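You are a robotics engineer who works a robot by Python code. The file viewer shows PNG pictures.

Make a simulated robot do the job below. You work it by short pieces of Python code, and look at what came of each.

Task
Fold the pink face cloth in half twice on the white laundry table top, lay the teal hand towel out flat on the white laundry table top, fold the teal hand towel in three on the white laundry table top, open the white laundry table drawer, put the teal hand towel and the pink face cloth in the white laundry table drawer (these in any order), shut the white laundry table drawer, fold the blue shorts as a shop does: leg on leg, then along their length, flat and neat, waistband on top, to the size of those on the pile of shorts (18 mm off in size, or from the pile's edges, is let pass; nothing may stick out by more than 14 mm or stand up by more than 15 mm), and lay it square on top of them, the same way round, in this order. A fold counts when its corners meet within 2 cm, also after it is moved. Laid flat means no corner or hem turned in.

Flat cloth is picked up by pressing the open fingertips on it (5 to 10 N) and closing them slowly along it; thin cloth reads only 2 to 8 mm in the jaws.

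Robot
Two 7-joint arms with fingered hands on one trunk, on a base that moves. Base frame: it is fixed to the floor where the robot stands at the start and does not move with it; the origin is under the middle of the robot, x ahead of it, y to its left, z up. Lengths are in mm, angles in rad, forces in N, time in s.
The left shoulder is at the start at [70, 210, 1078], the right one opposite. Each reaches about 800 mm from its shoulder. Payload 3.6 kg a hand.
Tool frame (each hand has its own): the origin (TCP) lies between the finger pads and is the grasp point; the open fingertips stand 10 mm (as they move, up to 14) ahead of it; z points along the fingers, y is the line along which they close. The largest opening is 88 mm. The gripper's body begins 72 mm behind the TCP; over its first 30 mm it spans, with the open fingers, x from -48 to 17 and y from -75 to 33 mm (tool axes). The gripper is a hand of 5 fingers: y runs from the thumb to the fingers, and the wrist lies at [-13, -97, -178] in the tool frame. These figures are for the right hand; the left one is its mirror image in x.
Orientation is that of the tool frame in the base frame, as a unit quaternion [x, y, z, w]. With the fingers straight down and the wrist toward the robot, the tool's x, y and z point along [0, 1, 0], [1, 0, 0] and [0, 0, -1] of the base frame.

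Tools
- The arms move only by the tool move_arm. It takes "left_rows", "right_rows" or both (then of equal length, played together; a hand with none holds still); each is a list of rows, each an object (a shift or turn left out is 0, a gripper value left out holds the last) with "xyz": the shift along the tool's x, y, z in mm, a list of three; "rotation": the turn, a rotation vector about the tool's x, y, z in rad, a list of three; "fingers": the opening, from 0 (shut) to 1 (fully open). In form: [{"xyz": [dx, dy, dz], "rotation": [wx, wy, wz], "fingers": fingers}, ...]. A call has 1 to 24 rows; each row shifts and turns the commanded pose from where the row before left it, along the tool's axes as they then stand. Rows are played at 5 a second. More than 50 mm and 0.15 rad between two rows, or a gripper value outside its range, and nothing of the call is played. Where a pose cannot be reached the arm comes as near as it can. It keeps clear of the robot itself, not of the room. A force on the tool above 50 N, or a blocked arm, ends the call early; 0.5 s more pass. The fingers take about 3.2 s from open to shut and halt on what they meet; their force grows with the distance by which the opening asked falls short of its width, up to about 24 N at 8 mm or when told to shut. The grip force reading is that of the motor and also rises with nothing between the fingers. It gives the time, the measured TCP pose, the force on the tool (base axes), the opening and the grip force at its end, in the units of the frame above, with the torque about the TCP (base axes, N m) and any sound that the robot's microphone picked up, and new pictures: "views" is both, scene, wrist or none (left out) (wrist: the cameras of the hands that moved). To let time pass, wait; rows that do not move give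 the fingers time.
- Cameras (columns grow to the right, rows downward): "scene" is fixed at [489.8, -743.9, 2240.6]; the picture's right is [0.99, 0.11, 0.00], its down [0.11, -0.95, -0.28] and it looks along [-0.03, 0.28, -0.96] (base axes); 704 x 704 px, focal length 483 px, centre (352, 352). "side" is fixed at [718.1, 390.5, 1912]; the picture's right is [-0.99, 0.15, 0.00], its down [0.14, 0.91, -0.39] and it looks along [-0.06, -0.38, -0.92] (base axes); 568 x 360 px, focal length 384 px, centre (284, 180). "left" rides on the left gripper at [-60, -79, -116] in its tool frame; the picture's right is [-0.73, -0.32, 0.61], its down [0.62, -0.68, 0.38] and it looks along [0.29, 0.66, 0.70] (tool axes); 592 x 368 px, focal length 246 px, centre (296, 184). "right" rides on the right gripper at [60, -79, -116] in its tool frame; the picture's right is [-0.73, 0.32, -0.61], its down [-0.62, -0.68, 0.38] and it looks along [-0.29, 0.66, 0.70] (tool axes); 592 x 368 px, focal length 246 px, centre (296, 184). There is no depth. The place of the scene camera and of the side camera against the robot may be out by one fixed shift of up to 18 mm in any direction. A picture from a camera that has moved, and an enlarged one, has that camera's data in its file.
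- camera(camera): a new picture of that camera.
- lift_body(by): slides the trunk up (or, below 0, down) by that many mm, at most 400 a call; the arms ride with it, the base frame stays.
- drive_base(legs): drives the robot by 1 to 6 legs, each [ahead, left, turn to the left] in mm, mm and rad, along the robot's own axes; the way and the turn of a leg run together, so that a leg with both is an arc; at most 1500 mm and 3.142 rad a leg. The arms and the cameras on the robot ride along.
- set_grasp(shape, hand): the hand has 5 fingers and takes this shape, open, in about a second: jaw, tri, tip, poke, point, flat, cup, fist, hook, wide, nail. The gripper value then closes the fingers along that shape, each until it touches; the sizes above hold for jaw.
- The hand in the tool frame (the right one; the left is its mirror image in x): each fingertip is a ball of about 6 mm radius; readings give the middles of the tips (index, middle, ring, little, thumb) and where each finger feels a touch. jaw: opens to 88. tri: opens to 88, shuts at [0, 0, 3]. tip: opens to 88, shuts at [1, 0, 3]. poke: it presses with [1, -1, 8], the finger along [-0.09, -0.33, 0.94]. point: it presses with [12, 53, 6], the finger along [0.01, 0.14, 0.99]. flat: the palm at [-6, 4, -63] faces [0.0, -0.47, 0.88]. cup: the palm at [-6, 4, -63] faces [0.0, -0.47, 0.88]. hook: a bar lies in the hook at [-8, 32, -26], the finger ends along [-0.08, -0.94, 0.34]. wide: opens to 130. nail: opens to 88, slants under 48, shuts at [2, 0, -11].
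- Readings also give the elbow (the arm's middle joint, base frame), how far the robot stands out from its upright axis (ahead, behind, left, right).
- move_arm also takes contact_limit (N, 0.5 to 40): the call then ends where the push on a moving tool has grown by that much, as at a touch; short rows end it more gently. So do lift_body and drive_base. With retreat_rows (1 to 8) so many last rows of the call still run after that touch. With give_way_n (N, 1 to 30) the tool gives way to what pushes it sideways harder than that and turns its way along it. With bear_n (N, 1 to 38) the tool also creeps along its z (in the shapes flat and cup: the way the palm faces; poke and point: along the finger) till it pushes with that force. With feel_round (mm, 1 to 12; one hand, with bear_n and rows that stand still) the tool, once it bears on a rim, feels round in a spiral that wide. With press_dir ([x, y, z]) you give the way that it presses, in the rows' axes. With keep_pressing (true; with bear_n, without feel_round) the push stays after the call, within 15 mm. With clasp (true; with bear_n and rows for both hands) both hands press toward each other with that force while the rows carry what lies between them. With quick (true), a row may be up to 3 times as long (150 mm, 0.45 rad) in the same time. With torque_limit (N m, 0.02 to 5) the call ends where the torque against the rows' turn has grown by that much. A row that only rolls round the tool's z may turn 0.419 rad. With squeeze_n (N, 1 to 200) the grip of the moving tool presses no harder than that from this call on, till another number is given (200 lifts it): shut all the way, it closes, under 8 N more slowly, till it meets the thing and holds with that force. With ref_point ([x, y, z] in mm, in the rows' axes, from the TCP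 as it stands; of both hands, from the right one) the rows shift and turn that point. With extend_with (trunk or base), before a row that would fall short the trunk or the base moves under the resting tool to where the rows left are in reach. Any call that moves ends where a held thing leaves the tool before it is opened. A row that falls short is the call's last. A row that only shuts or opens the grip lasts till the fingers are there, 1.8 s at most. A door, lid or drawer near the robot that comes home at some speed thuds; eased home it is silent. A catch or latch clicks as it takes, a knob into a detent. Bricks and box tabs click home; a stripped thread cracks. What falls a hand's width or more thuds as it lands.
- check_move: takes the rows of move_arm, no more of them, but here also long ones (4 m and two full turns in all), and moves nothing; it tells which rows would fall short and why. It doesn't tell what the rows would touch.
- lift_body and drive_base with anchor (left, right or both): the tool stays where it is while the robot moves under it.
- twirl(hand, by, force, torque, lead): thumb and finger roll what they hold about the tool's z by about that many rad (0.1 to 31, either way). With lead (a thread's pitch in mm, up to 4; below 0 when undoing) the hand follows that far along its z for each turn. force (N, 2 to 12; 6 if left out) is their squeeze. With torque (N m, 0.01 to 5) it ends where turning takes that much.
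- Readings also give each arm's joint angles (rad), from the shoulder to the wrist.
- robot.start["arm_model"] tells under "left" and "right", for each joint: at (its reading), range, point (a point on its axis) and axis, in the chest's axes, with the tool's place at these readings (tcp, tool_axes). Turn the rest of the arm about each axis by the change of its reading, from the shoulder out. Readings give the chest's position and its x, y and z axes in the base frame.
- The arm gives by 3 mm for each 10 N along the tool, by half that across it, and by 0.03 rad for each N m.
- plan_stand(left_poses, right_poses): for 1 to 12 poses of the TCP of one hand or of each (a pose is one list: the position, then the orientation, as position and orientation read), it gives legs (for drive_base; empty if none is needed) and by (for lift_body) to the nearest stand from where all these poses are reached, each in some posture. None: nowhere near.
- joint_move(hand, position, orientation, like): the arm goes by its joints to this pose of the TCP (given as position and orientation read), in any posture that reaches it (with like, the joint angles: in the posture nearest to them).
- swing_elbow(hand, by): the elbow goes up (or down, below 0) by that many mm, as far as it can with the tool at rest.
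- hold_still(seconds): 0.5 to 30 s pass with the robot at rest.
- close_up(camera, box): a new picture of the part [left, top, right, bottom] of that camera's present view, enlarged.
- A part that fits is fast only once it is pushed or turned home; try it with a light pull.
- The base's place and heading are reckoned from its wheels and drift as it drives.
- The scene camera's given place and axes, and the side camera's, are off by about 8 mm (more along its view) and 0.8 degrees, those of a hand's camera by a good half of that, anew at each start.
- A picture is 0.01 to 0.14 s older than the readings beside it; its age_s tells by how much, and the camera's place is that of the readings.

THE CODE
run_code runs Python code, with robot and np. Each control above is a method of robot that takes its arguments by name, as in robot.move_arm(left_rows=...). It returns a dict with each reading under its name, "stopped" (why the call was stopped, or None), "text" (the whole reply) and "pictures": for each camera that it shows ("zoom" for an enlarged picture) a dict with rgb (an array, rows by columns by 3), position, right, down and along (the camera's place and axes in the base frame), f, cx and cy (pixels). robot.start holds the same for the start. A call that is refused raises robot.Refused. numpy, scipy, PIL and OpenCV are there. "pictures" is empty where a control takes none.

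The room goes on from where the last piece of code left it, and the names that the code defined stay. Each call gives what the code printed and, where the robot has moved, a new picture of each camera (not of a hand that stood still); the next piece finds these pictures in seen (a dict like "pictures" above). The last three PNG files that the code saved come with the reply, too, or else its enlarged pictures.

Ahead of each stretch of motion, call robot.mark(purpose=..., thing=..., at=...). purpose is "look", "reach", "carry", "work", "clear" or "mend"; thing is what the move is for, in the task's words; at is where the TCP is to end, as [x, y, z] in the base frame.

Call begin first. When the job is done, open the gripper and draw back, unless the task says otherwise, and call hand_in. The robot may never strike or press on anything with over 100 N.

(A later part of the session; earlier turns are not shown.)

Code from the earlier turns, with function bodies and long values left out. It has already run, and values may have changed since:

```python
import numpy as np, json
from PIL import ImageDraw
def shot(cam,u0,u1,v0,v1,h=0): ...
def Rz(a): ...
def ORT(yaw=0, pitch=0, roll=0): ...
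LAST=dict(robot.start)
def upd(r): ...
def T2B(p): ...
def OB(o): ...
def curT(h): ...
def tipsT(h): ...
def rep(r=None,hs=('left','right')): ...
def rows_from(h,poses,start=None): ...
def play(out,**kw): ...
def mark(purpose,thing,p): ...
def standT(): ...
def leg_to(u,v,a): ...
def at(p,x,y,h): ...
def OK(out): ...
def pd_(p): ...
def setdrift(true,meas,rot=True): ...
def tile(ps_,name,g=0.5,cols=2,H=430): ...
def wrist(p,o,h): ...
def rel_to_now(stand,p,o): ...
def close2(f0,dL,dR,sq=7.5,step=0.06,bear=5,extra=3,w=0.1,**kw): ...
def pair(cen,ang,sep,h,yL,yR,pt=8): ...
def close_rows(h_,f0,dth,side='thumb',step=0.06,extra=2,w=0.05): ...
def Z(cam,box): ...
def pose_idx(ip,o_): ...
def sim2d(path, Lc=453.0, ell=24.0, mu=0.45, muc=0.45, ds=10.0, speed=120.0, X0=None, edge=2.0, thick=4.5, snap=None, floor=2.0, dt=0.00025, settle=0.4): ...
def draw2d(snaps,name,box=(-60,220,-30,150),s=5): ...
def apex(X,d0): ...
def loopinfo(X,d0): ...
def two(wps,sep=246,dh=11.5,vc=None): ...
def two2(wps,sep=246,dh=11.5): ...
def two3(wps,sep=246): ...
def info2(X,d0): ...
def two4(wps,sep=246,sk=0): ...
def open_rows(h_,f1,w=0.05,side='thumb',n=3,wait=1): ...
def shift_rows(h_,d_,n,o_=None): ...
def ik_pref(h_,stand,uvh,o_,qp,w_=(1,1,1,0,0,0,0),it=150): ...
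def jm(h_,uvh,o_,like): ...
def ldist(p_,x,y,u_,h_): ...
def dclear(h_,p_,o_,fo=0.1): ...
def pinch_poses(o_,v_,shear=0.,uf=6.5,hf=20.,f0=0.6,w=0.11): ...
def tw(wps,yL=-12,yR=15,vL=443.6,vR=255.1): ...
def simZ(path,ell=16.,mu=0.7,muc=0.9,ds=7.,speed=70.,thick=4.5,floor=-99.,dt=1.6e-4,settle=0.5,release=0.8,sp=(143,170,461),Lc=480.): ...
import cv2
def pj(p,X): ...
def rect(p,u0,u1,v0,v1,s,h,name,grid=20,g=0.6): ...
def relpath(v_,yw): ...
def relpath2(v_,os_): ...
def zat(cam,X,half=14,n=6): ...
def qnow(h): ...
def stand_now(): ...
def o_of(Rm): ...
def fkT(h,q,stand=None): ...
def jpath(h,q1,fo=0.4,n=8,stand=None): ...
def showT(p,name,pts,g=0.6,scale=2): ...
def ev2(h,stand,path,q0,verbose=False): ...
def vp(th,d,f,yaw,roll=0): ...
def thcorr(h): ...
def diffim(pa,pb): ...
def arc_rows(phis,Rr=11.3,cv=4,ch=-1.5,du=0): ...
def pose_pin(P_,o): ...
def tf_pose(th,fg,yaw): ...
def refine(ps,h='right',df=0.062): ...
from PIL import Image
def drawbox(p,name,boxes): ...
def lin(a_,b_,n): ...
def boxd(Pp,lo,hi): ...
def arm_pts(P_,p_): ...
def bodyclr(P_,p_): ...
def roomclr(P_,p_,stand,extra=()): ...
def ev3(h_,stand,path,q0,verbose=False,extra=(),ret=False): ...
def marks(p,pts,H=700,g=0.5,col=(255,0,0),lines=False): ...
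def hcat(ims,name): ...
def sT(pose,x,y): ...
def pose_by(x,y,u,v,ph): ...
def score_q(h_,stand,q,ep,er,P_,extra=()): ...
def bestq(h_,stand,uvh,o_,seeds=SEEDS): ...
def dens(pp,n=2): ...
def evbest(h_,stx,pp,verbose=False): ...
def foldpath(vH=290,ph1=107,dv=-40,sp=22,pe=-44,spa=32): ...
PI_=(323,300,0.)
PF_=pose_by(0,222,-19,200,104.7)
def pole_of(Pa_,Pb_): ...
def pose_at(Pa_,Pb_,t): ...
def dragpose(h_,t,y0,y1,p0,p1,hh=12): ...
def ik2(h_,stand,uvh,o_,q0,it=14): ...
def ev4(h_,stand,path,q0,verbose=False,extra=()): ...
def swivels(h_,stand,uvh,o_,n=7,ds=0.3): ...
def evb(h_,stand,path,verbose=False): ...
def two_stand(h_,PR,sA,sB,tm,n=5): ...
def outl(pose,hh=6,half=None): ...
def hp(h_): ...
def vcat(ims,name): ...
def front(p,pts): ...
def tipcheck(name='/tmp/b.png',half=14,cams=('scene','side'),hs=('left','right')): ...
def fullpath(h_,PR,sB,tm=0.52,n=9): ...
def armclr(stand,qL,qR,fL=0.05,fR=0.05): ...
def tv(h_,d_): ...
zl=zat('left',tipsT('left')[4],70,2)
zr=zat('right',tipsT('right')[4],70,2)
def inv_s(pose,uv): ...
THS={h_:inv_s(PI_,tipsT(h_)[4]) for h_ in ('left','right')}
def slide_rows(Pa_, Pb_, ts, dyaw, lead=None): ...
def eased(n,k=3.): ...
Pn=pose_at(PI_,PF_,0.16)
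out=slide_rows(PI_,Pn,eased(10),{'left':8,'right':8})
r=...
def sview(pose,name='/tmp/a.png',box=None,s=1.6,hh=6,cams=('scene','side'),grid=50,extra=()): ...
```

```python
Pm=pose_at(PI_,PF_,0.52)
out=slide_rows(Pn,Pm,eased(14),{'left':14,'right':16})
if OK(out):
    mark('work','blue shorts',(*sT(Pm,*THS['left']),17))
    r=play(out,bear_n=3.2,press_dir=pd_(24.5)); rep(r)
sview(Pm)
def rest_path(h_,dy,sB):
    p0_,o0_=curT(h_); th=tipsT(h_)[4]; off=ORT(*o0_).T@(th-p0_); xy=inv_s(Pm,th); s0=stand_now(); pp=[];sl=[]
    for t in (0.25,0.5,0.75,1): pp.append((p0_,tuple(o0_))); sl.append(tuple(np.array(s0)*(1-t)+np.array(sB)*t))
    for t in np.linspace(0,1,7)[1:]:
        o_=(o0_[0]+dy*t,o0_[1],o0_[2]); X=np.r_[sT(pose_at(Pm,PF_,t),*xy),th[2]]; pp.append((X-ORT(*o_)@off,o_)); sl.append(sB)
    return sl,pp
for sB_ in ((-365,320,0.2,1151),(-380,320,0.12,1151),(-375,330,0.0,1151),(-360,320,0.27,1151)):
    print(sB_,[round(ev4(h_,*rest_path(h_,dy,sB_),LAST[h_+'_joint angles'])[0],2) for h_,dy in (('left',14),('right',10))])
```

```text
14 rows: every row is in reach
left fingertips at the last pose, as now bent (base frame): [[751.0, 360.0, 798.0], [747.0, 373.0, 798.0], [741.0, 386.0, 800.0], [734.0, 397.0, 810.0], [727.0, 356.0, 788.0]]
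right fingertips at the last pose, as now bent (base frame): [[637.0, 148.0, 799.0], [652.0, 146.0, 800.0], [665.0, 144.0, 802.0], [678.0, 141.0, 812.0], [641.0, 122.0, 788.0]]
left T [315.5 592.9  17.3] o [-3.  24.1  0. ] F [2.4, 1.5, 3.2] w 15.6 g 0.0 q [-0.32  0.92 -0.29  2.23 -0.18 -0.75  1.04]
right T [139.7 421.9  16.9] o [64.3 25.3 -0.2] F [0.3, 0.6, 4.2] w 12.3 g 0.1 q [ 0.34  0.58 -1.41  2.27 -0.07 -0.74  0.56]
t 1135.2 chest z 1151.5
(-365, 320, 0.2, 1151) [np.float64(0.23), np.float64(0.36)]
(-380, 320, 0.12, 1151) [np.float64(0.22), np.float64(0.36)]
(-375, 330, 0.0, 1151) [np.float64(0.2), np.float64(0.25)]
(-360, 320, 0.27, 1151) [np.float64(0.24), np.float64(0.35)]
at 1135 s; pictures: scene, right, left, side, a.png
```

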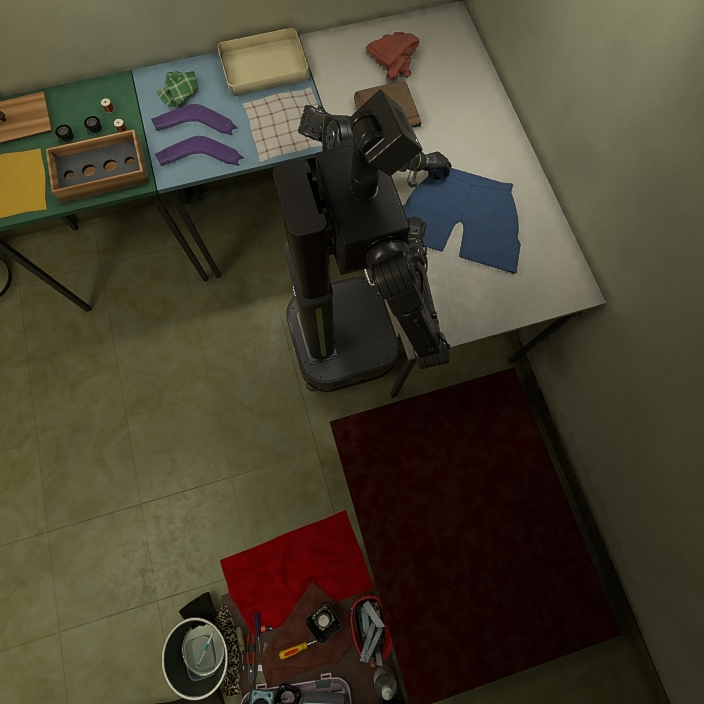

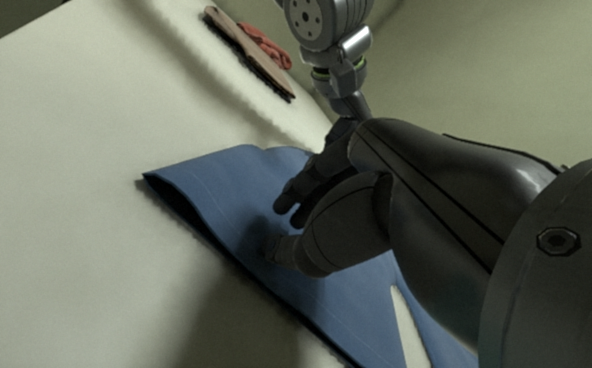

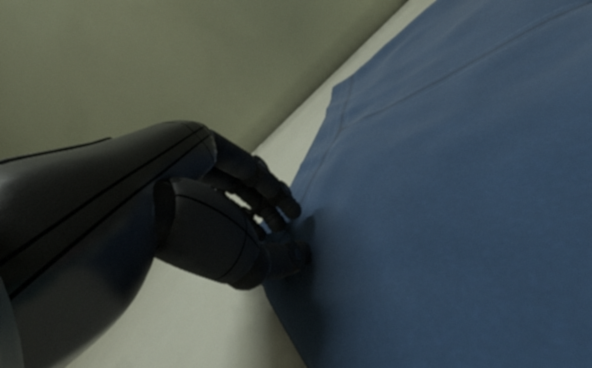

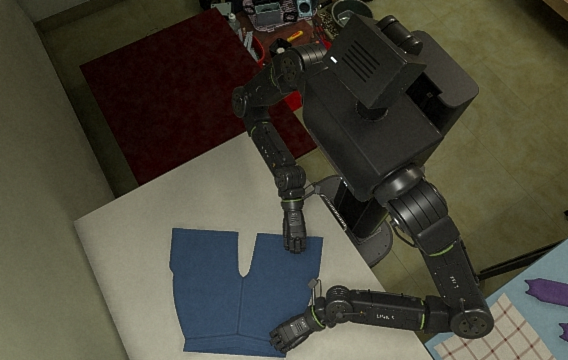

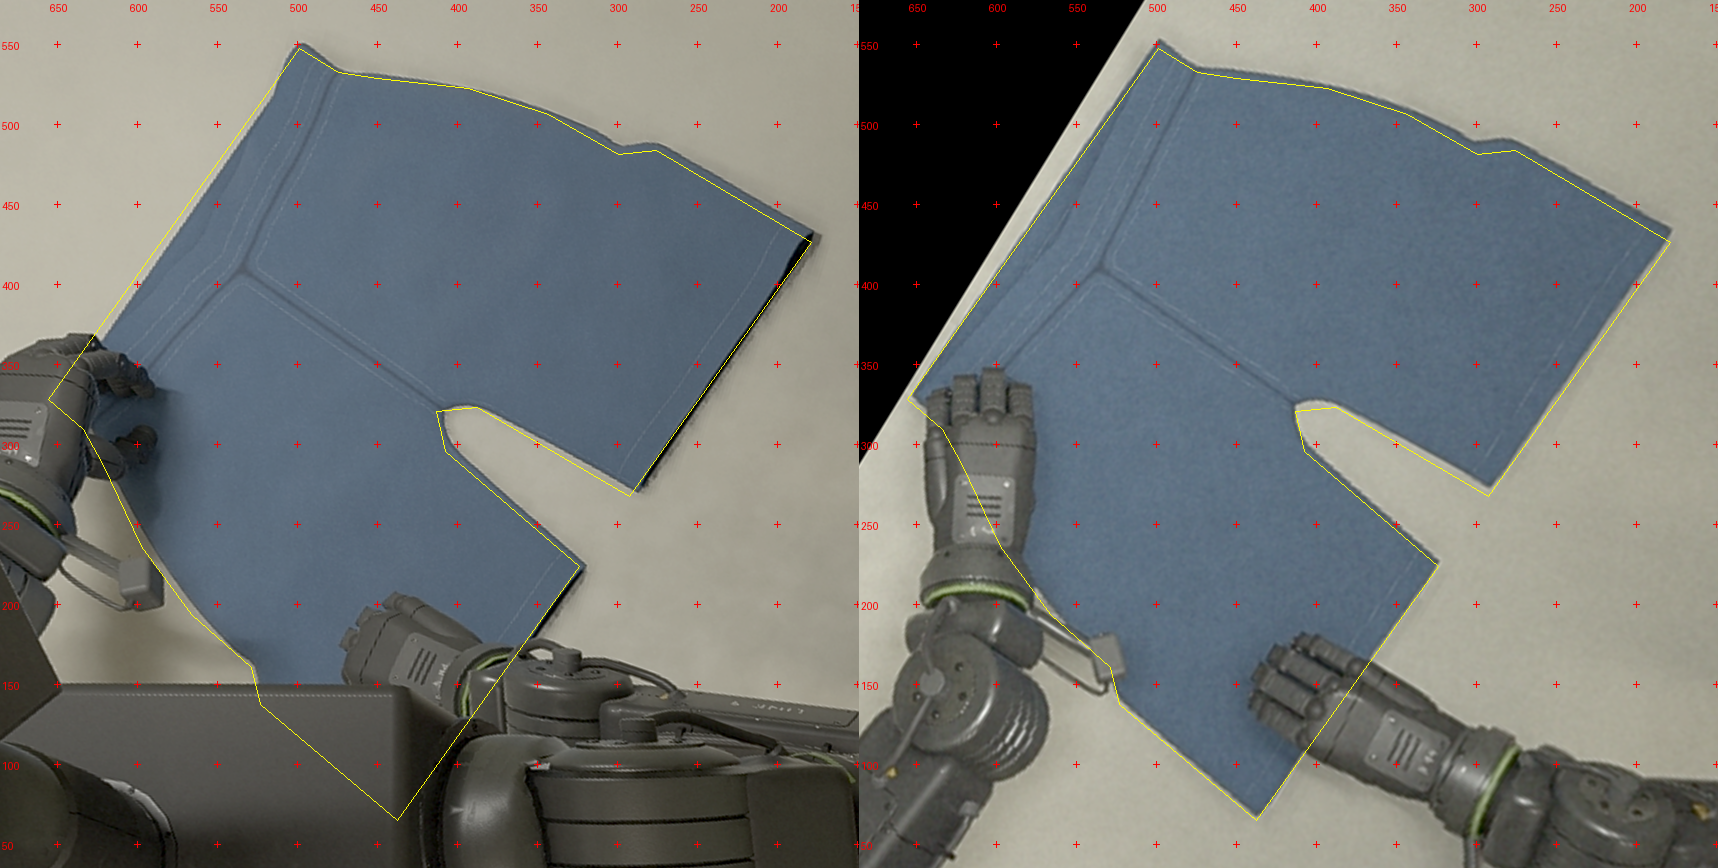

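```python
def foldpath(vH=200,ph1=107,dv=-40,sp=22,pe=-44,spa=32):
    P0_=pose_by(0,222,-19,vH,104.7); wc=sT(P0_,331,0); P1_=pose_by(331,0,-20,wc[1]+dv,ph1); yw=ph1-90
    res={}
    for h_,(x,y),arc,sg in (('left',(318,120),[(-100,75,28,sp),(-65,102,5,spa),(45,102,-20,spa),(95,58,pe+6,sp+4),(120,24,pe,sp)],-1),('right',(14,206),[(-140,145,22,sp),(-70,195,0,spa),(40,195,-18,spa),(140,100,pe+6,sp+4),(206,24,pe,sp)],1)):
        pp=[((*sT(P0_,x,y),12),(0,55,sg*10))]
        for d_,hh,pt,s_ in arc: pp.append(((*sT(P1_,x,-d_),hh),(yw,pt,sg*s_)))
        res[h_]=pp
    return res,P0_,P1_
fp,Pa,Pb=foldpath()
def fold_stands(s1,dd,turn=0.):
    s2=(s1[0]+dd[0],s1[1]+dd[1],s1[2]+turn,s1[3]); return s2
def fold_eval(h_,s1,s2,verbose=False):
    pp=fp[h_]; A_=dens(pp[:3],3); M_=lin(pp[2],pp[3],3); B_=dens(pp[3:],3)[1:]
    sl=[s1]*len(A_)+[tuple(np.array(s1)*(1-t)+np.array(s2)*t) for t in (1/3,2/3,1)]+[s2]*len(B_)
    return evb(h_,sl,A_+M_+B_,verbose)
for sB_ in ((-400,330,0.2,1151),(-410,340,0.12,1151),(-420,350,0.1,1151),(-395,330,0.25,1151)):
    line=str(sB_)+str([round(float(ev4(h_,*rest_path(h_,dy,sB_),LAST[h_+'_joint angles'])[0]),2) for h_,dy in (('left',14),('right',10))])
    for sz in (1240,1290):
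        s1=sB_[:3]+(sz,); s2=fold_stands(s1,(125,38))
        line+=' fold %d %s'%(sz,[round(float(fold_eval(h_,s1,s2)[0]),2) for h_ in ('left','right')])
    print(line)
```

```text
(-400, 330, 0.2, 1151)[0.22, 0.31] fold 1240 [0.12, -0.13] fold 1290 [0.28, 0.13]
(-410, 340, 0.12, 1151)[0.21, 0.22] fold 1240 [0.1, 0.05] fold 1290 [0.26, -0.23]
(-420, 350, 0.1, 1151)[0.2, 0.2] fold 1240 [0.12, -0.0] fold 1290 [0.27, -0.48]
(-395, 330, 0.25, 1151)[0.21, 0.36] fold 1240 [0.14, -0.42] fold 1290 [0.29, 0.11]
at 1135 s; pictures: none, as the robot has not moved
```

```python
for sB_ in ((-410,345,0.2,1151),(-420,345,0.18,1151),(-410,360,0.22,1151)):
    line=str(sB_)+str([round(float(ev4(h_,*rest_path(h_,dy,sB_),LAST[h_+'_joint angles'])[0]),2) for h_,dy in (('left',14),('right',10))])
    for sz in (1260,1290):
        s1=sB_[:3]+(sz,); s2=fold_stands(s1,(135,40))
        line+=' fold %d %s'%(sz,[round(float(fold_eval(h_,s1,s2)[0]),2) for h_ in ('left','right')])
    print(line)
s1=(-410,345,0.2,1275); s2=fold_stands(s1,(135,40))
for h_ in ('left','right'): fold_eval(h_,s1,s2,True)
```

```text
(-410, 345, 0.2, 1151)[0.17, 0.24] fold 1260 [0.19, 0.08] fold 1290 [0.28, 0.17]
(-420, 345, 0.18, 1151)[0.06, 0.22] fold 1260 [0.21, 0.11] fold 1290 [0.29, -0.01]
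(-410, 360, 0.22, 1151)[0.11, 0.23] fold 1260 [0.2, 0.09] fold 1290 [0.29, 0.18]
l [ -1. 533.  12.] [  0  55 -10] s 0.33 err 0 body 111 room 111 [ 0.36  0.61 -1.54  1.37 -1.62 -1.08  2.57] el [ 163.  363. -249.]
l [-38. 521.  33.] [  6.  46. -14.] s 0.39 err 0 body 127 room 156 [ 0.28  0.73 -1.49  1.68 -1.41 -1.02  2.33] el [ 139.  392. -237.]
l [-75. 508.  54.] [ 11.  37. -18.] s 0.37 err 0 body 137 room 195 [ 0.21  0.8  -1.45  1.93 -1.19 -1.04  2.15] el [ 120.  410. -228.]
l [-112.  495.   75.] [ 17.  28. -22.] s 0.29 err 0 body 142 room 208 [ 0.14  0.84 -1.44  2.13 -1.01 -1.12  2.05] el [ 104.  420. -222.]
l [-101.  498.   84.] [ 17.  20. -25.] s 0.31 err 0 body 144 room 220 [ 0.21  0.9  -1.4   2.2  -0.78 -1.03  2.02] el [ 117.  432. -207.]
l [-90. 502.  93.] [ 17.  13. -29.] s 0.27 err 0 body 138 room 232 [ 0.29  0.95 -1.37  2.24 -0.53 -0.94  2.  ] el [ 131.  442. -191.]
l [-78. 505. 102.] [ 17.   5. -32.] s 0.26 err 0 body 143 room 228 [ 0.38  0.99 -1.35  2.25 -0.27 -0.86  1.96] el [ 146.  450. -175.]
l [-43. 516. 102.] [ 17.  -3. -32.] s 0.24 err 0 body 140 room 206 [ 0.46  1.   -1.37  2.27 -0.03 -0.88  1.91] el [ 156.  453. -166.]
l [ -8. 527. 102.] [ 17. -12. -32.] s 0.23 err 0 body 143 room 192 [ 0.53  1.01 -1.39  2.28  0.2  -0.89  1.85] el [ 166.  455. -158.]
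l [ 27. 537. 102.] [ 17. -20. -32.] s 0.25 err 0 body 150 room 185 [ 0.6   1.02 -1.41  2.27  0.43 -0.9   1.8 ] el [ 176.  455. -150.]
l [ 43. 542.  87.] [ 17. -26. -30.] s 0.37 err 0 body 157 room 174 [ 0.69  0.96 -1.43  2.14  0.65 -0.9   1.68] el [ 197.  445. -150.]
l [ 59. 547.  73.] [ 17. -32. -28.] s 0.51 err 0 body 151 room 162 [ 0.76  0.9  -1.46  2.    0.87 -0.9   1.55] el [ 218.  432. -151.]
l [ 75. 552.  58.] [ 17. -38. -26.] s 0.48 err 0 body 144 room 148 [ 0.82  0.83 -1.48  1.84  1.08 -0.93  1.4 ] el [ 238.  415. -153.]
l [ 83. 554.  47.] [ 17. -40. -25.] s 0.47 err 0 body 140 room 137 [ 0.84  0.78 -1.49  1.75  1.14 -0.94  1.33] el [ 246.  405. -157.]
l [ 91. 557.  35.] [ 17. -42. -23.] s 0.45 err 0 body 135 room 126 [ 0.85  0.73 -1.5   1.65  1.21 -0.96  1.26] el [ 254.  394. -161.]
l [ 99. 559.  24.] [ 17. -44. -22.] s 0.43 err 0 body 129 room 114 [ 0.85  0.68 -1.5   1.55  1.27 -0.98  1.18] el [ 262.  381. -166.]
r [ -7. 218.  12.] [ 0 55 10] s 0.22 err 0 body 121 room 117 [-0.14  0.65 -1.03  1.52 -1.71 -1.2   2.44] el [  46. -378. -258.]
r [-25. 209.  56.] [ 6. 44. 14.] s 0.42 err 0 body 155 room 148 [-0.22  0.93 -0.99  1.9  -1.5  -0.99  2.35] el [  39. -442. -202.]
r [-43. 201. 101.] [11. 33. 18.] s 0.34 err 0 body 180 room 189 [-0.26  1.2  -0.95  2.18 -1.26 -0.82  2.31] el [  51. -488. -133.]
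r [-61. 192. 145.] [17. 22. 22.] s 0.14 err 0 body 173 room 233 [-0.24  1.49 -0.9   2.38 -1.03 -0.65  2.36] el [  74. -515.  -51.]
r [-39. 199. 162.] [17. 15. 25.] s 0.12 err 0 body 177 room 239 [-0.12  1.53 -0.83  2.39 -0.62 -0.48  2.19] el [  83. -517.  -37.]
r [-17. 206. 178.] [17.  7. 29.] s 0.15 err 0 body 193 room 250 [ 0.04  1.52 -0.8   2.36  0.06 -0.37  1.73] el [  89. -516.  -36.]
r [  6. 213. 195.] [17.  0. 32.] s 0.22 err 0 body 195 room 264 [ 0.27  1.47 -0.84  2.3   0.82 -0.42  1.17] el [ 100. -514.  -45.]
r [ 41. 224. 195.] [17. -6. 32.] s 0.21 err 0 body 195 room 268 [ 0.32  1.47 -0.85  2.3   1.01 -0.51  1.06] el [ 102. -514.  -44.]
r [ 76. 234. 195.] [ 17. -12.  32.] s 0.22 err 0 body 194 room 273 [ 0.35  1.46 -0.85  2.3   1.16 -0.62  0.99] el [ 104. -514.  -44.]
r [111. 245. 195.] [ 17. -18.  32.] s 0.23 err 0 body 194 room 276 [ 0.38  1.45 -0.85  2.29  1.27 -0.73  0.96] el [ 108. -513.  -48.]
r [143. 255. 163.] [ 17. -25.  30.] s 0.43 err 0 body 182 room 250 [ 0.46  1.22 -0.84  2.08  1.31 -0.97  0.87] el [ 141. -491. -105.]
r [175. 265. 132.] [ 17. -31.  28.] s 0.27 err 0 body 165 room 221 [ 0.56  1.02 -0.88  1.84  1.32 -1.15  0.78] el [ 179. -460. -142.]
r [207. 274. 100.] [ 17. -38.  26.] s 0.19 err 0 body 150 room 190 [ 0.73  0.86 -1.04  1.54  1.38 -1.22  0.68] el [ 225. -427. -153.]
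r [228. 281.  75.] [ 17. -40.  25.] s 0.20 err 0 body 140 room 165 [ 0.82  0.76 -1.15  1.34  1.42 -1.21  0.6 ] el [ 251. -403. -156.]
r [249. 287.  49.] [ 17. -42.  23.] s 0.21 err 0 body 127 room 140 [ 0.88  0.63 -1.22  1.09  1.46 -1.2   0.49] el [ 278. -370. -159.]
r [270. 294.  24.] [ 17. -44.  22.] s 0.21 err 0 body 109 room 114 [ 0.94  0.45 -1.28  0.75  1.52 -1.21  0.31] el [ 305. -321. -163.]
at 1135 s; pictures: none, as the robot has not moved
```

```python
sB=(-408,350,0.2,1151)
lg=leg_to(*sB[:3]); print(lg)
mark('work','blue shorts',curT('left')[0])
r=upd(robot.drive_base(legs=[lg],anchor='both')); rep(r); print(standT()); print(tipsT('left')[4].round(1),tipsT('right')[4].round(1))
sview(Pm,extra=[tipsT('left')[4],tipsT('right')[4]]); tipcheck()
```

```text
[-284.5, 46.6, 0.2113]
left T [301.7 592.7  17.8] o [-2.9 23.9 -0. ] F [-1.5, 1.6, 3.8] w 13.8 g 0.0 q [ 0.96  0.14 -0.89  0.67  0.46 -0.36  0.35]
right T [125.7 420.3  17.3] o [64.3 25.1  0.2] F [-0.8, 0.6, 4.3] w 13.8 g 0.1 q [ 1.06  0.72 -1.61  1.63  0.73 -0.16  0.45]
t 1142.4 chest z 1151.1
[-422.694  347.413    0.207]
[289.8 593.7   9.2] [121.1 409.8   9.1]
at 1142 s; pictures: scene, right, left, side, a.png, b.png
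```

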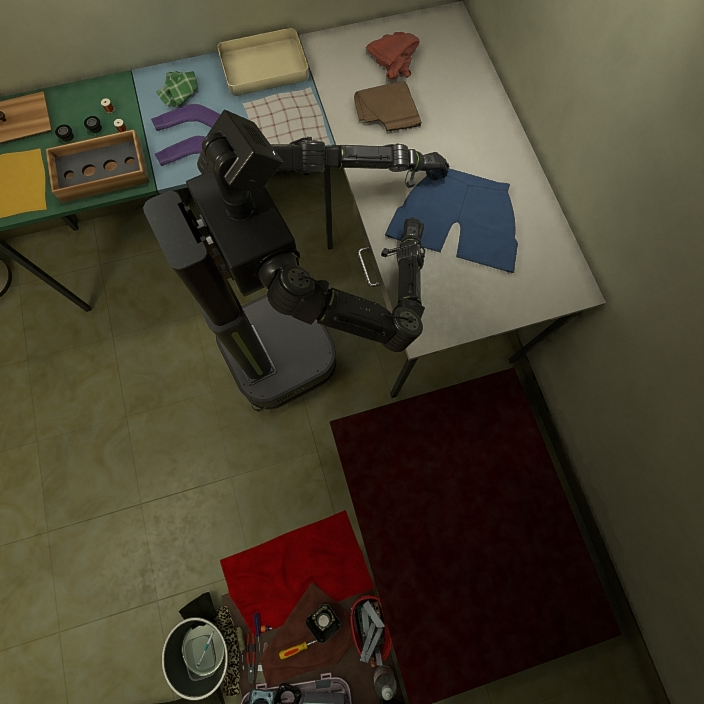

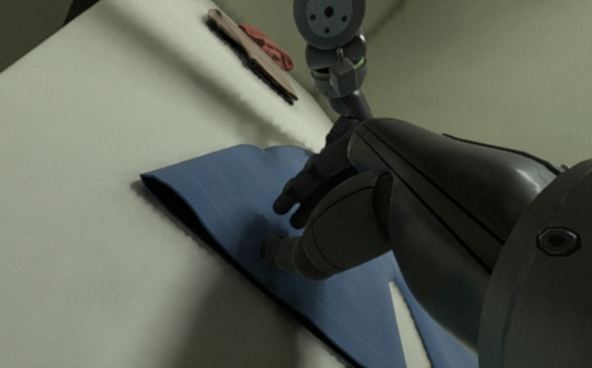

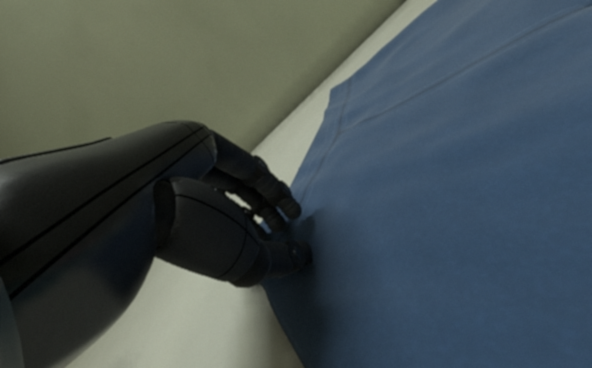

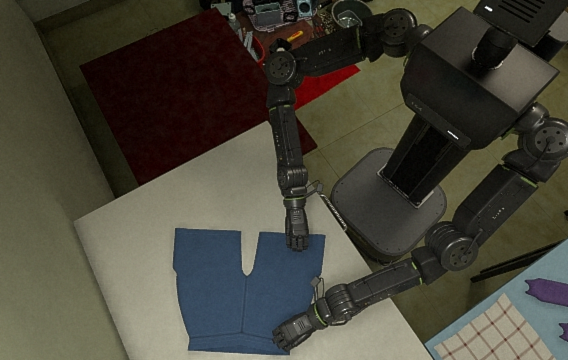

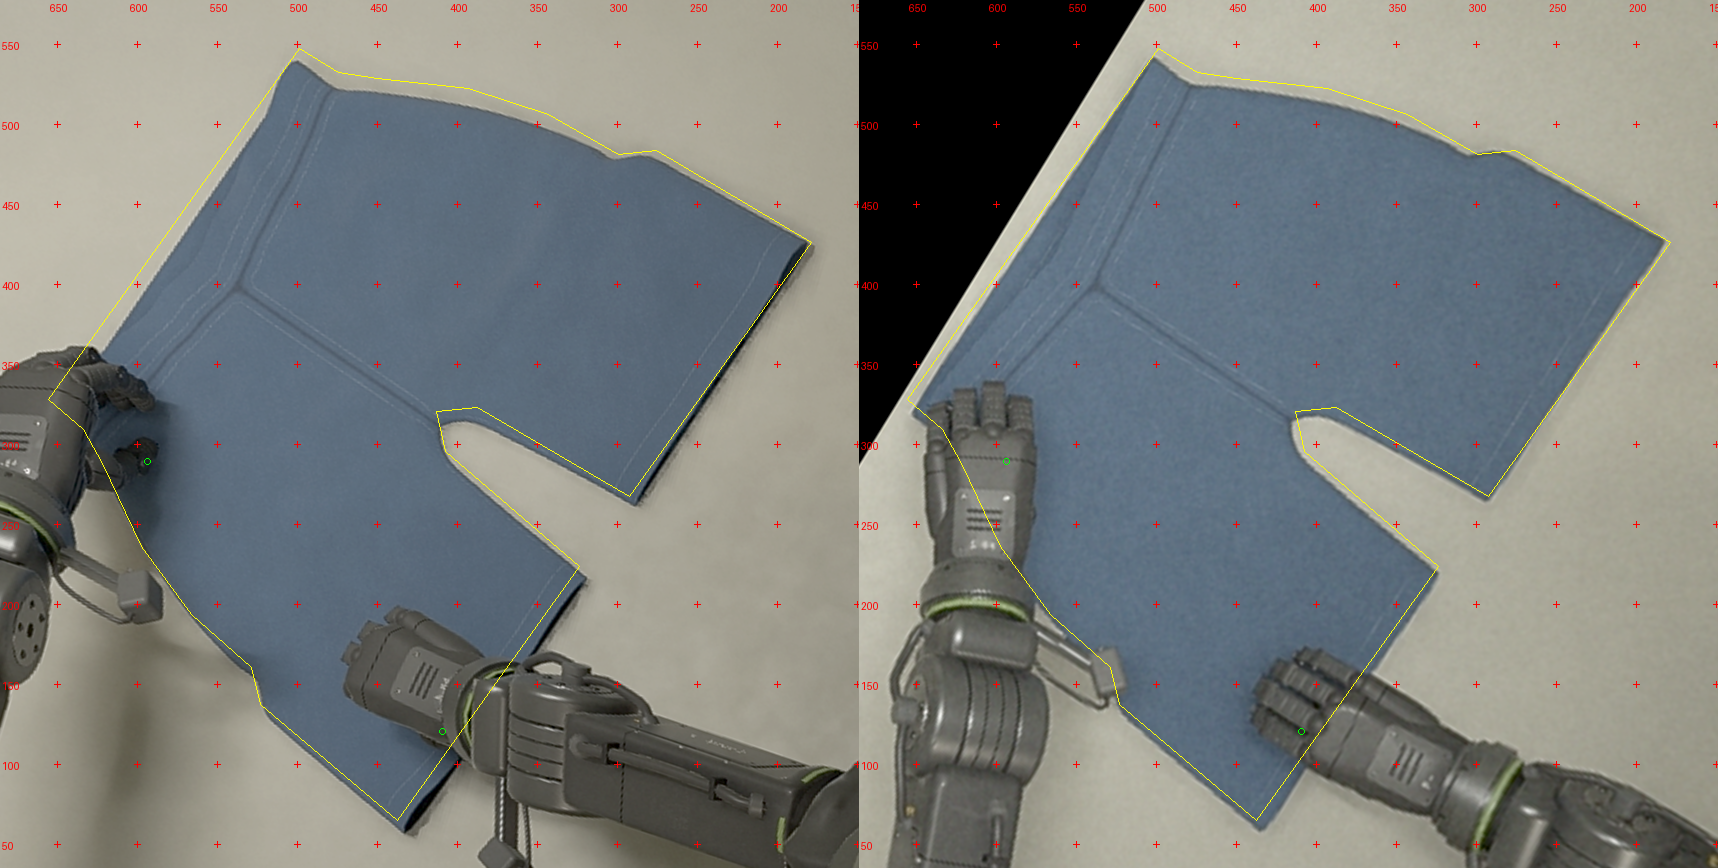

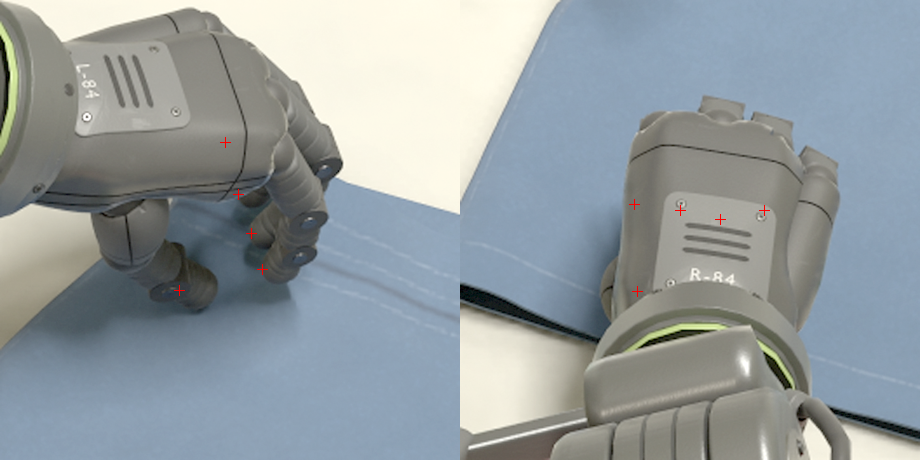

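```python
T_=np.array(tipsT('left')); zk=zat('scene',T_.mean(0),14,2); sc_=zk['rgb'].shape[0]/460
tr=[at(zk,199*sc_,292*sc_,T_[4][2]),at(zk,281*sc_,268*sc_,T_[0][2])]; print(np.round(tr,1),T_[[4,0]].round(1))
setdrift([t_[:2] for t_ in tr],[T_[4],T_[0]],rot=False); print(standT())
from scipy.optimize import minimize
def fitpose(pose0,poly=None,cam='side',hh=6,s=1.0,umin=None):
    poly=np.array(outl((0,0,0)))[:,:2] if poly is None else np.array(poly,float)
    W_=lambda ps_: np.array([sT(ps_,x,y) for x,y in poly])
    O_=W_(pose0); u0,u1,v0,v1=int(O_[:,0].min()-30),int(O_[:,0].max()+30),int(O_[:,1].min()-30),int(O_[:,1].max()+30)
    im=np.array(rect(shot(cam,u0,u1,v0,v1,hh),u0,u1,v0,v1,s,hh,None,grid=0)).astype(float)
    blue=(im[...,2]-im[...,0]>18); tab=(im[...,0]>150)&(im[...,0]-im[...,2]>8)
    edge=blue&(cv2.dilate(tab.astype(np.uint8),np.ones((5,5),np.uint8))>0)&(cv2.erode(blue.astype(np.uint8),np.ones((3,3),np.uint8))==0)
    ys,xs=np.nonzero(edge); Pp=np.c_[u1-(ys+0.5)/s,v1-(xs+0.5)/s]
    if umin is not None: Pp=Pp[Pp[:,0]>umin]
    def cost(x):
        A_=W_(x); B_=np.roll(A_,-1,0); d_=B_-A_; L2=(d_**2).sum(1)+1e-9
        t_=np.clip(((Pp[:,None]-A_[None])*d_[None]).sum(2)/L2,0,1); D_=np.linalg.norm(Pp[:,None]-A_[None]-t_[...,None]*d_[None],axis=2).min(1)
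        return np.mean(np.log1p((D_/2.5)**2))
    r_=minimize(cost,np.array(pose0,float),method='Nelder-Mead',options={'initial_simplex':np.array(pose0,float)+np.r_[np.zeros((1,3)),np.diag([5,5,1.5])],'xatol':0.05,'fatol':1e-4})
    print('fit',r_.x.round(1),'cost %.2f'%r_.fun,len(Pp)); return tuple(r_.x)
Pc=fitpose(Pm); print(np.round(Pm,1))
Pg=pose_by(0,222,-4,203,104.7)
out=slide_rows(Pc,Pg,eased(17),{'left':14,'right':6})
print({h_:sT(Pg,*inv_s(Pc,tipsT(h_)[4])).round() for h_ in ('left','right')})
if OK(out):
    mark('work','blue shorts',(*sT(Pg,*THS['left']),17))
    r=play(out,bear_n=3.2,press_dir=pd_(24.5)); rep(r)
sview(Pg,extra=[tipsT('left')[4],tipsT('right')[4]])
```

```text
[[295.9 591.5   9.2]
 [320.8 585.9  20.1]] [[289.8 593.7   9.2]
 [314.6 587.1  20.1]]
drift {'t': array([0.353, 1.833, 0.   ]), 'a': 0.0}
[-416.534  345.705    0.207]
fit [240.8 306.7  55.8] cost 0.17 168
[245.7 308.4  54.4]
{'left': array([ 32., 489.]), 'right': array([ 60., 240.])}
17 rows: every row is in reach
left fingertips at the last pose, as now bent (base frame): [[533.0, 163.0, 799.0], [525.0, 175.0, 799.0], [516.0, 186.0, 802.0], [507.0, 196.0, 812.0], [509.0, 154.0, 788.0]]
right fingertips at the last pose, as now bent (base frame): [[624.0, -39.0, 799.0], [639.0, -39.0, 799.0], [652.0, -40.0, 802.0], [665.0, -41.0, 812.0], [630.0, -64.0, 789.0]]
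left T [ 43.4 490.2  17.5] o [11.1 24.1  0.2] F [1.0, 2.8, 3.7] w 14.7 g 0.1 q [ 0.08  0.24 -0.74  2.02 -0.52 -1.15  0.84]
right T [ 62.7 252.   16.9] o [70.  25.2  0.3] F [-0.1, 1.4, 5.6] w 12.9 g 0.0 q [ 1.4   1.17 -2.18  1.87  0.59  0.25  0.54]
t 1146.5 chest z 1151.2
at 1147 s; pictures: scene, right, left, side, a.png
```

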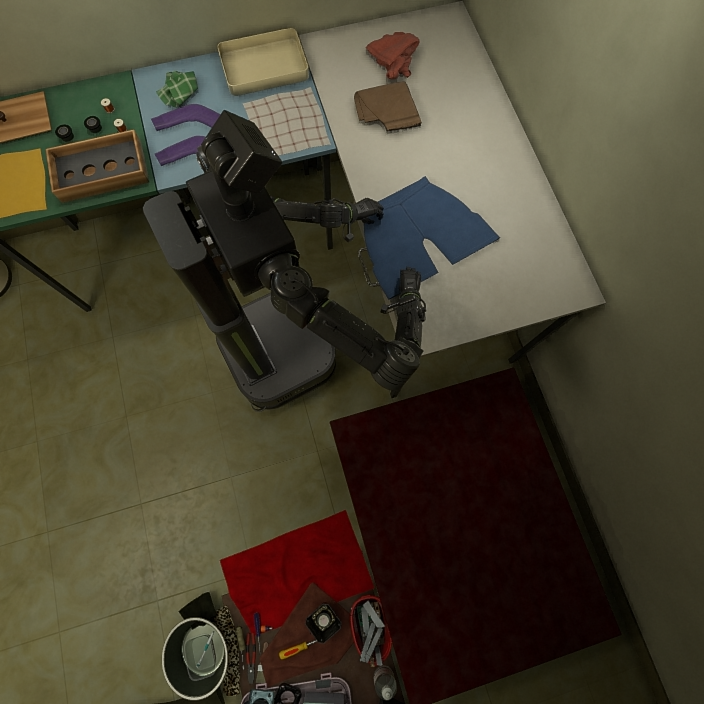

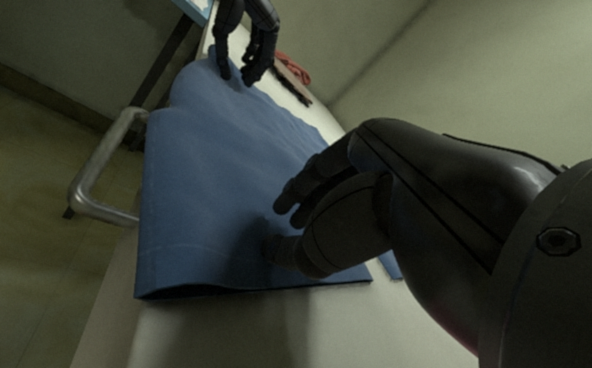

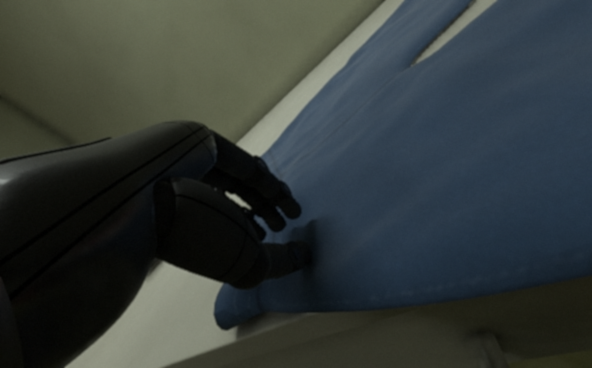

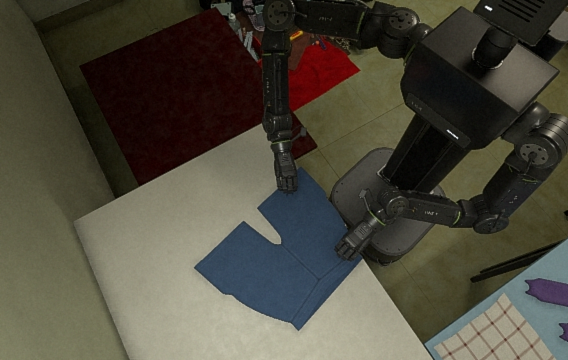

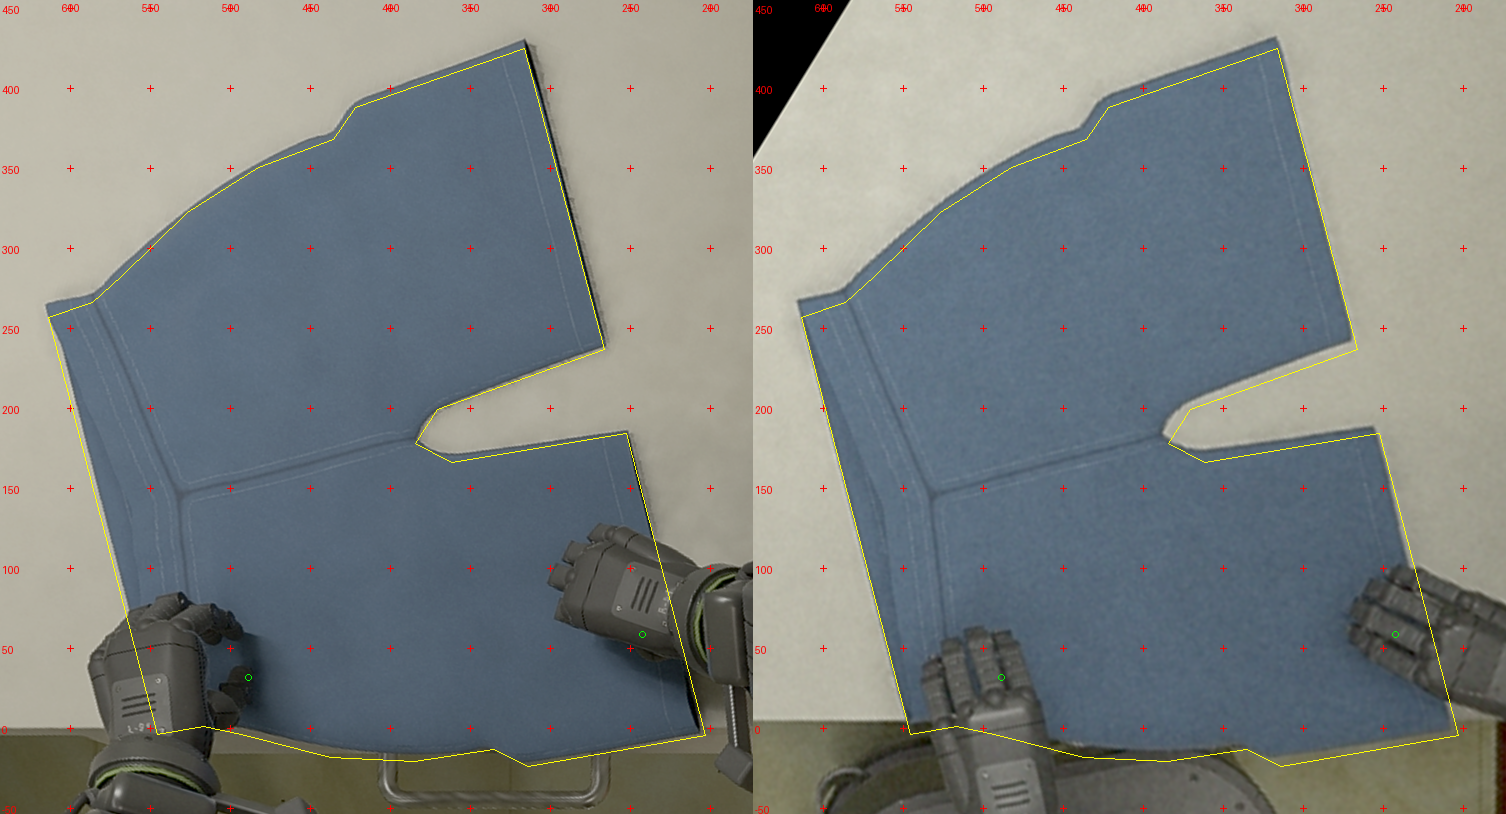

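```python
out={'left_rows':shift_rows('left',(-23,0,0),4),'right_rows':shift_rows('right',(-20,0,0),4)}
for k_ in out: out[k_]=out[k_]+[{}]
mark('work','blue shorts',curT('left')[0]+np.array([-23,0,0]))
r=play(out,bear_n=3.2,press_dir=pd_(24.5)); rep(r); print(tipsT('left')[4].round(1),tipsT('right')[4].round(1))
Pc=fitpose(pose_by(0,222,-19,204,105.2),umin=15)
print('hem corner',sT(Pc,0,222).round(1),'waist corner',sT(Pc,331,135).round(1))
sview(Pc,extra=[tipsT('left')[4],tipsT('right')[4]])
```

```text
left T [ 20.3 489.6  17.3] o [11.1 24.1  0.2] F [0.8, 1.8, 2.4] w 15.3 g 0.0 q [ 0.02  0.26 -0.74  2.09 -0.56 -1.16  0.85]
right T [ 43.4 250.7  17.9] o [70.  25.2  0.1] F [1.9, 0.4, 4.8] w 12.9 g 0.0 q [ 1.35  1.22 -2.13  1.94  0.6   0.21  0.48]
t 1148.2 chest z 1151.2
[  8.7 487.9   8.9] [ 39.4 239.7   9.2]
fit [195.6 259.7 104.9] cost 0.11 67
hem corner [-18.9 202.7] waist corner [-19.9 544.9]
at 1148 s; pictures: scene, right, left, side, a.png
```

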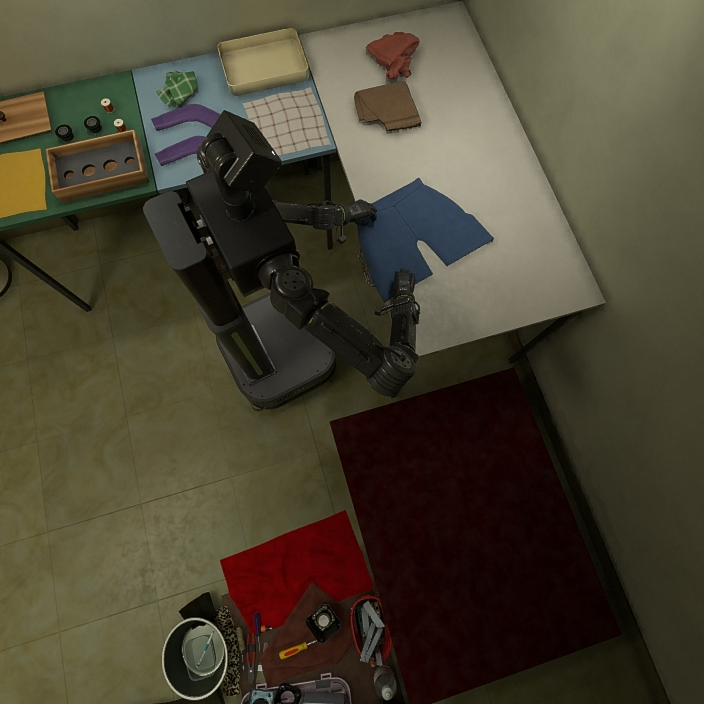

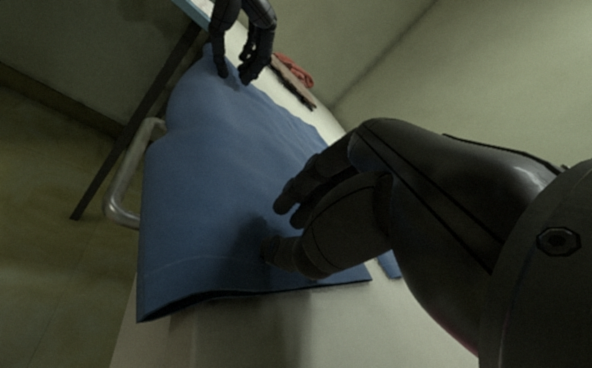

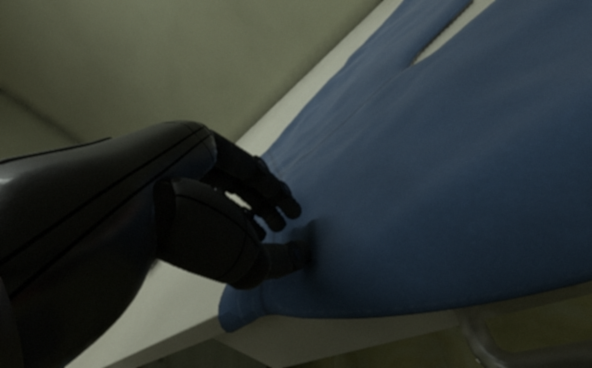

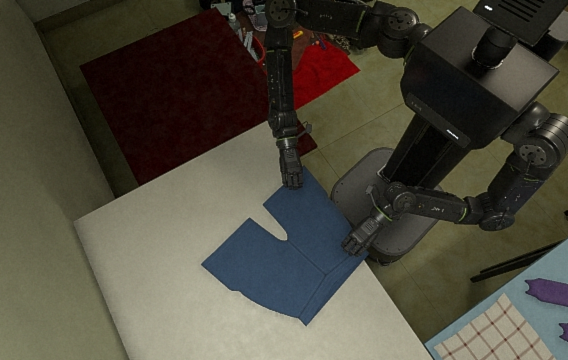

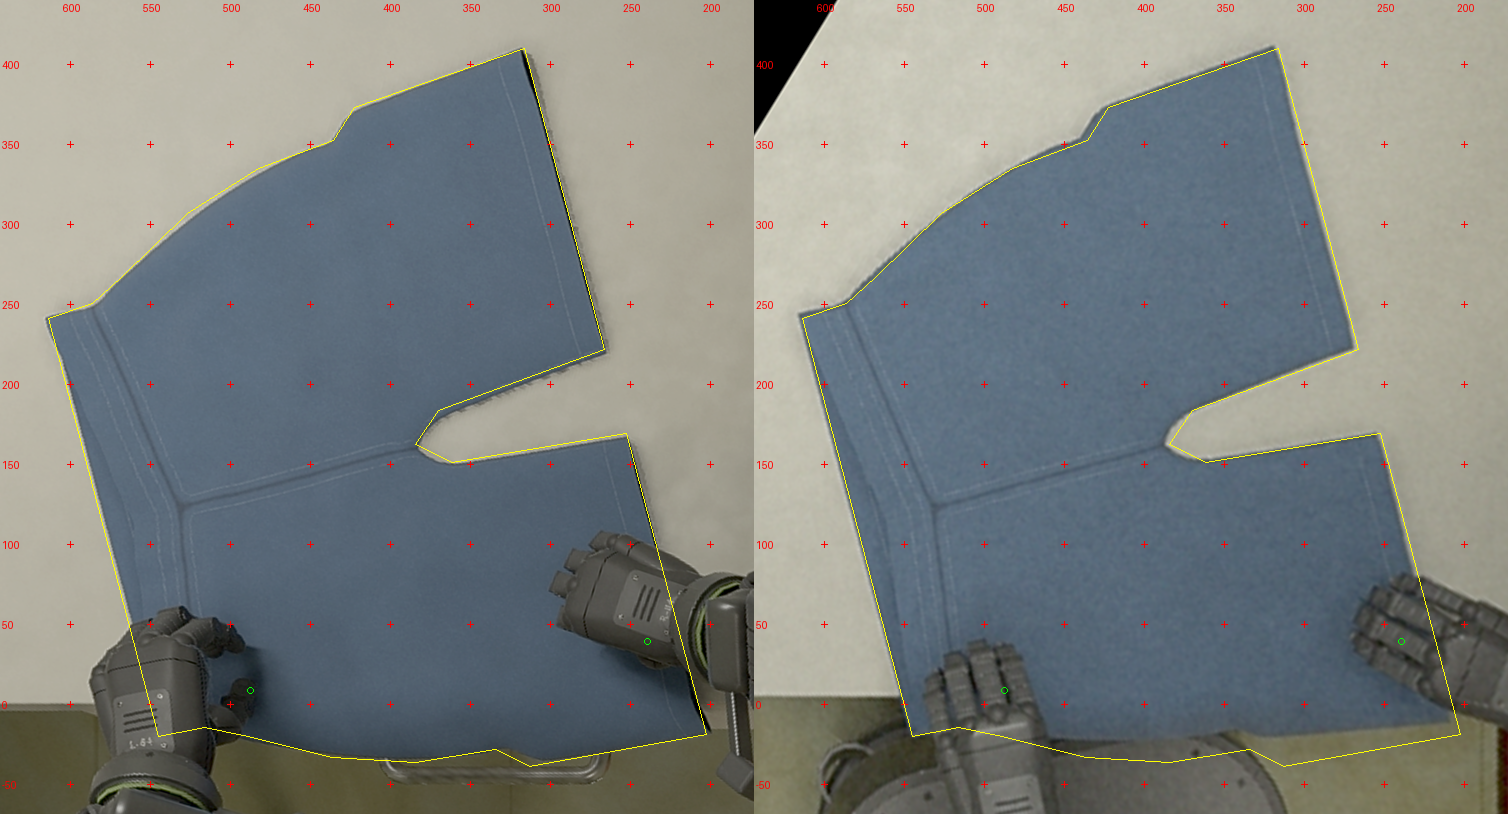

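```python
cH=(-15,204,-3); cW=(-15,544,-3)
a1=zat('scene',cH,12,4); a2=zat('side',cH,12,4); a3=zat('right',cH,60,3)
b1=zat('scene',cW,12,4); b2=zat('side',cW,12,4); b3=zat('left',cW,60,3)
edgeH=[(2,v_,2) for v_ in (180,200,220,240)]+[cH]; edgeW=[(2,v_,2) for v_ in (505,525,545,565)]+[cW]
def grid2(rows_,name):
    ims=[]
    for r_ in rows_:
        o_=Image.new('RGB',(sum(i.width for i in r_),max(i.height for i in r_)));x=0
        for i in r_: o_.paste(i,(x,0)); x+=i.width
        ims.append(o_)
    vcat(ims,name)
grid2([[marks(p,edgeH,H=520) for p in (a1,a2,a3)],[marks(p,edgeW,H=520) for p in (b1,b2,b3)]],'/tmp/a.png')
print([p['rgb'].shape for p in (a1,a2,a3,b1,b2,b3)])
```

```text
[(704, 704, 3), (360, 568, 3), (368, 592, 3), (704, 704, 3), (360, 568, 3), (368, 592, 3)]
at 1148 s; pictures: none, as the robot has not moved
```

```python
grid2([[marks(p,edgeH,H=440) for p in (a1,a2,a3)],[marks(p,edgeW,H=440) for p in (b1,b2,b3)]],'/tmp/a.png')
```

```text
at 1148 s; pictures: a.png
```

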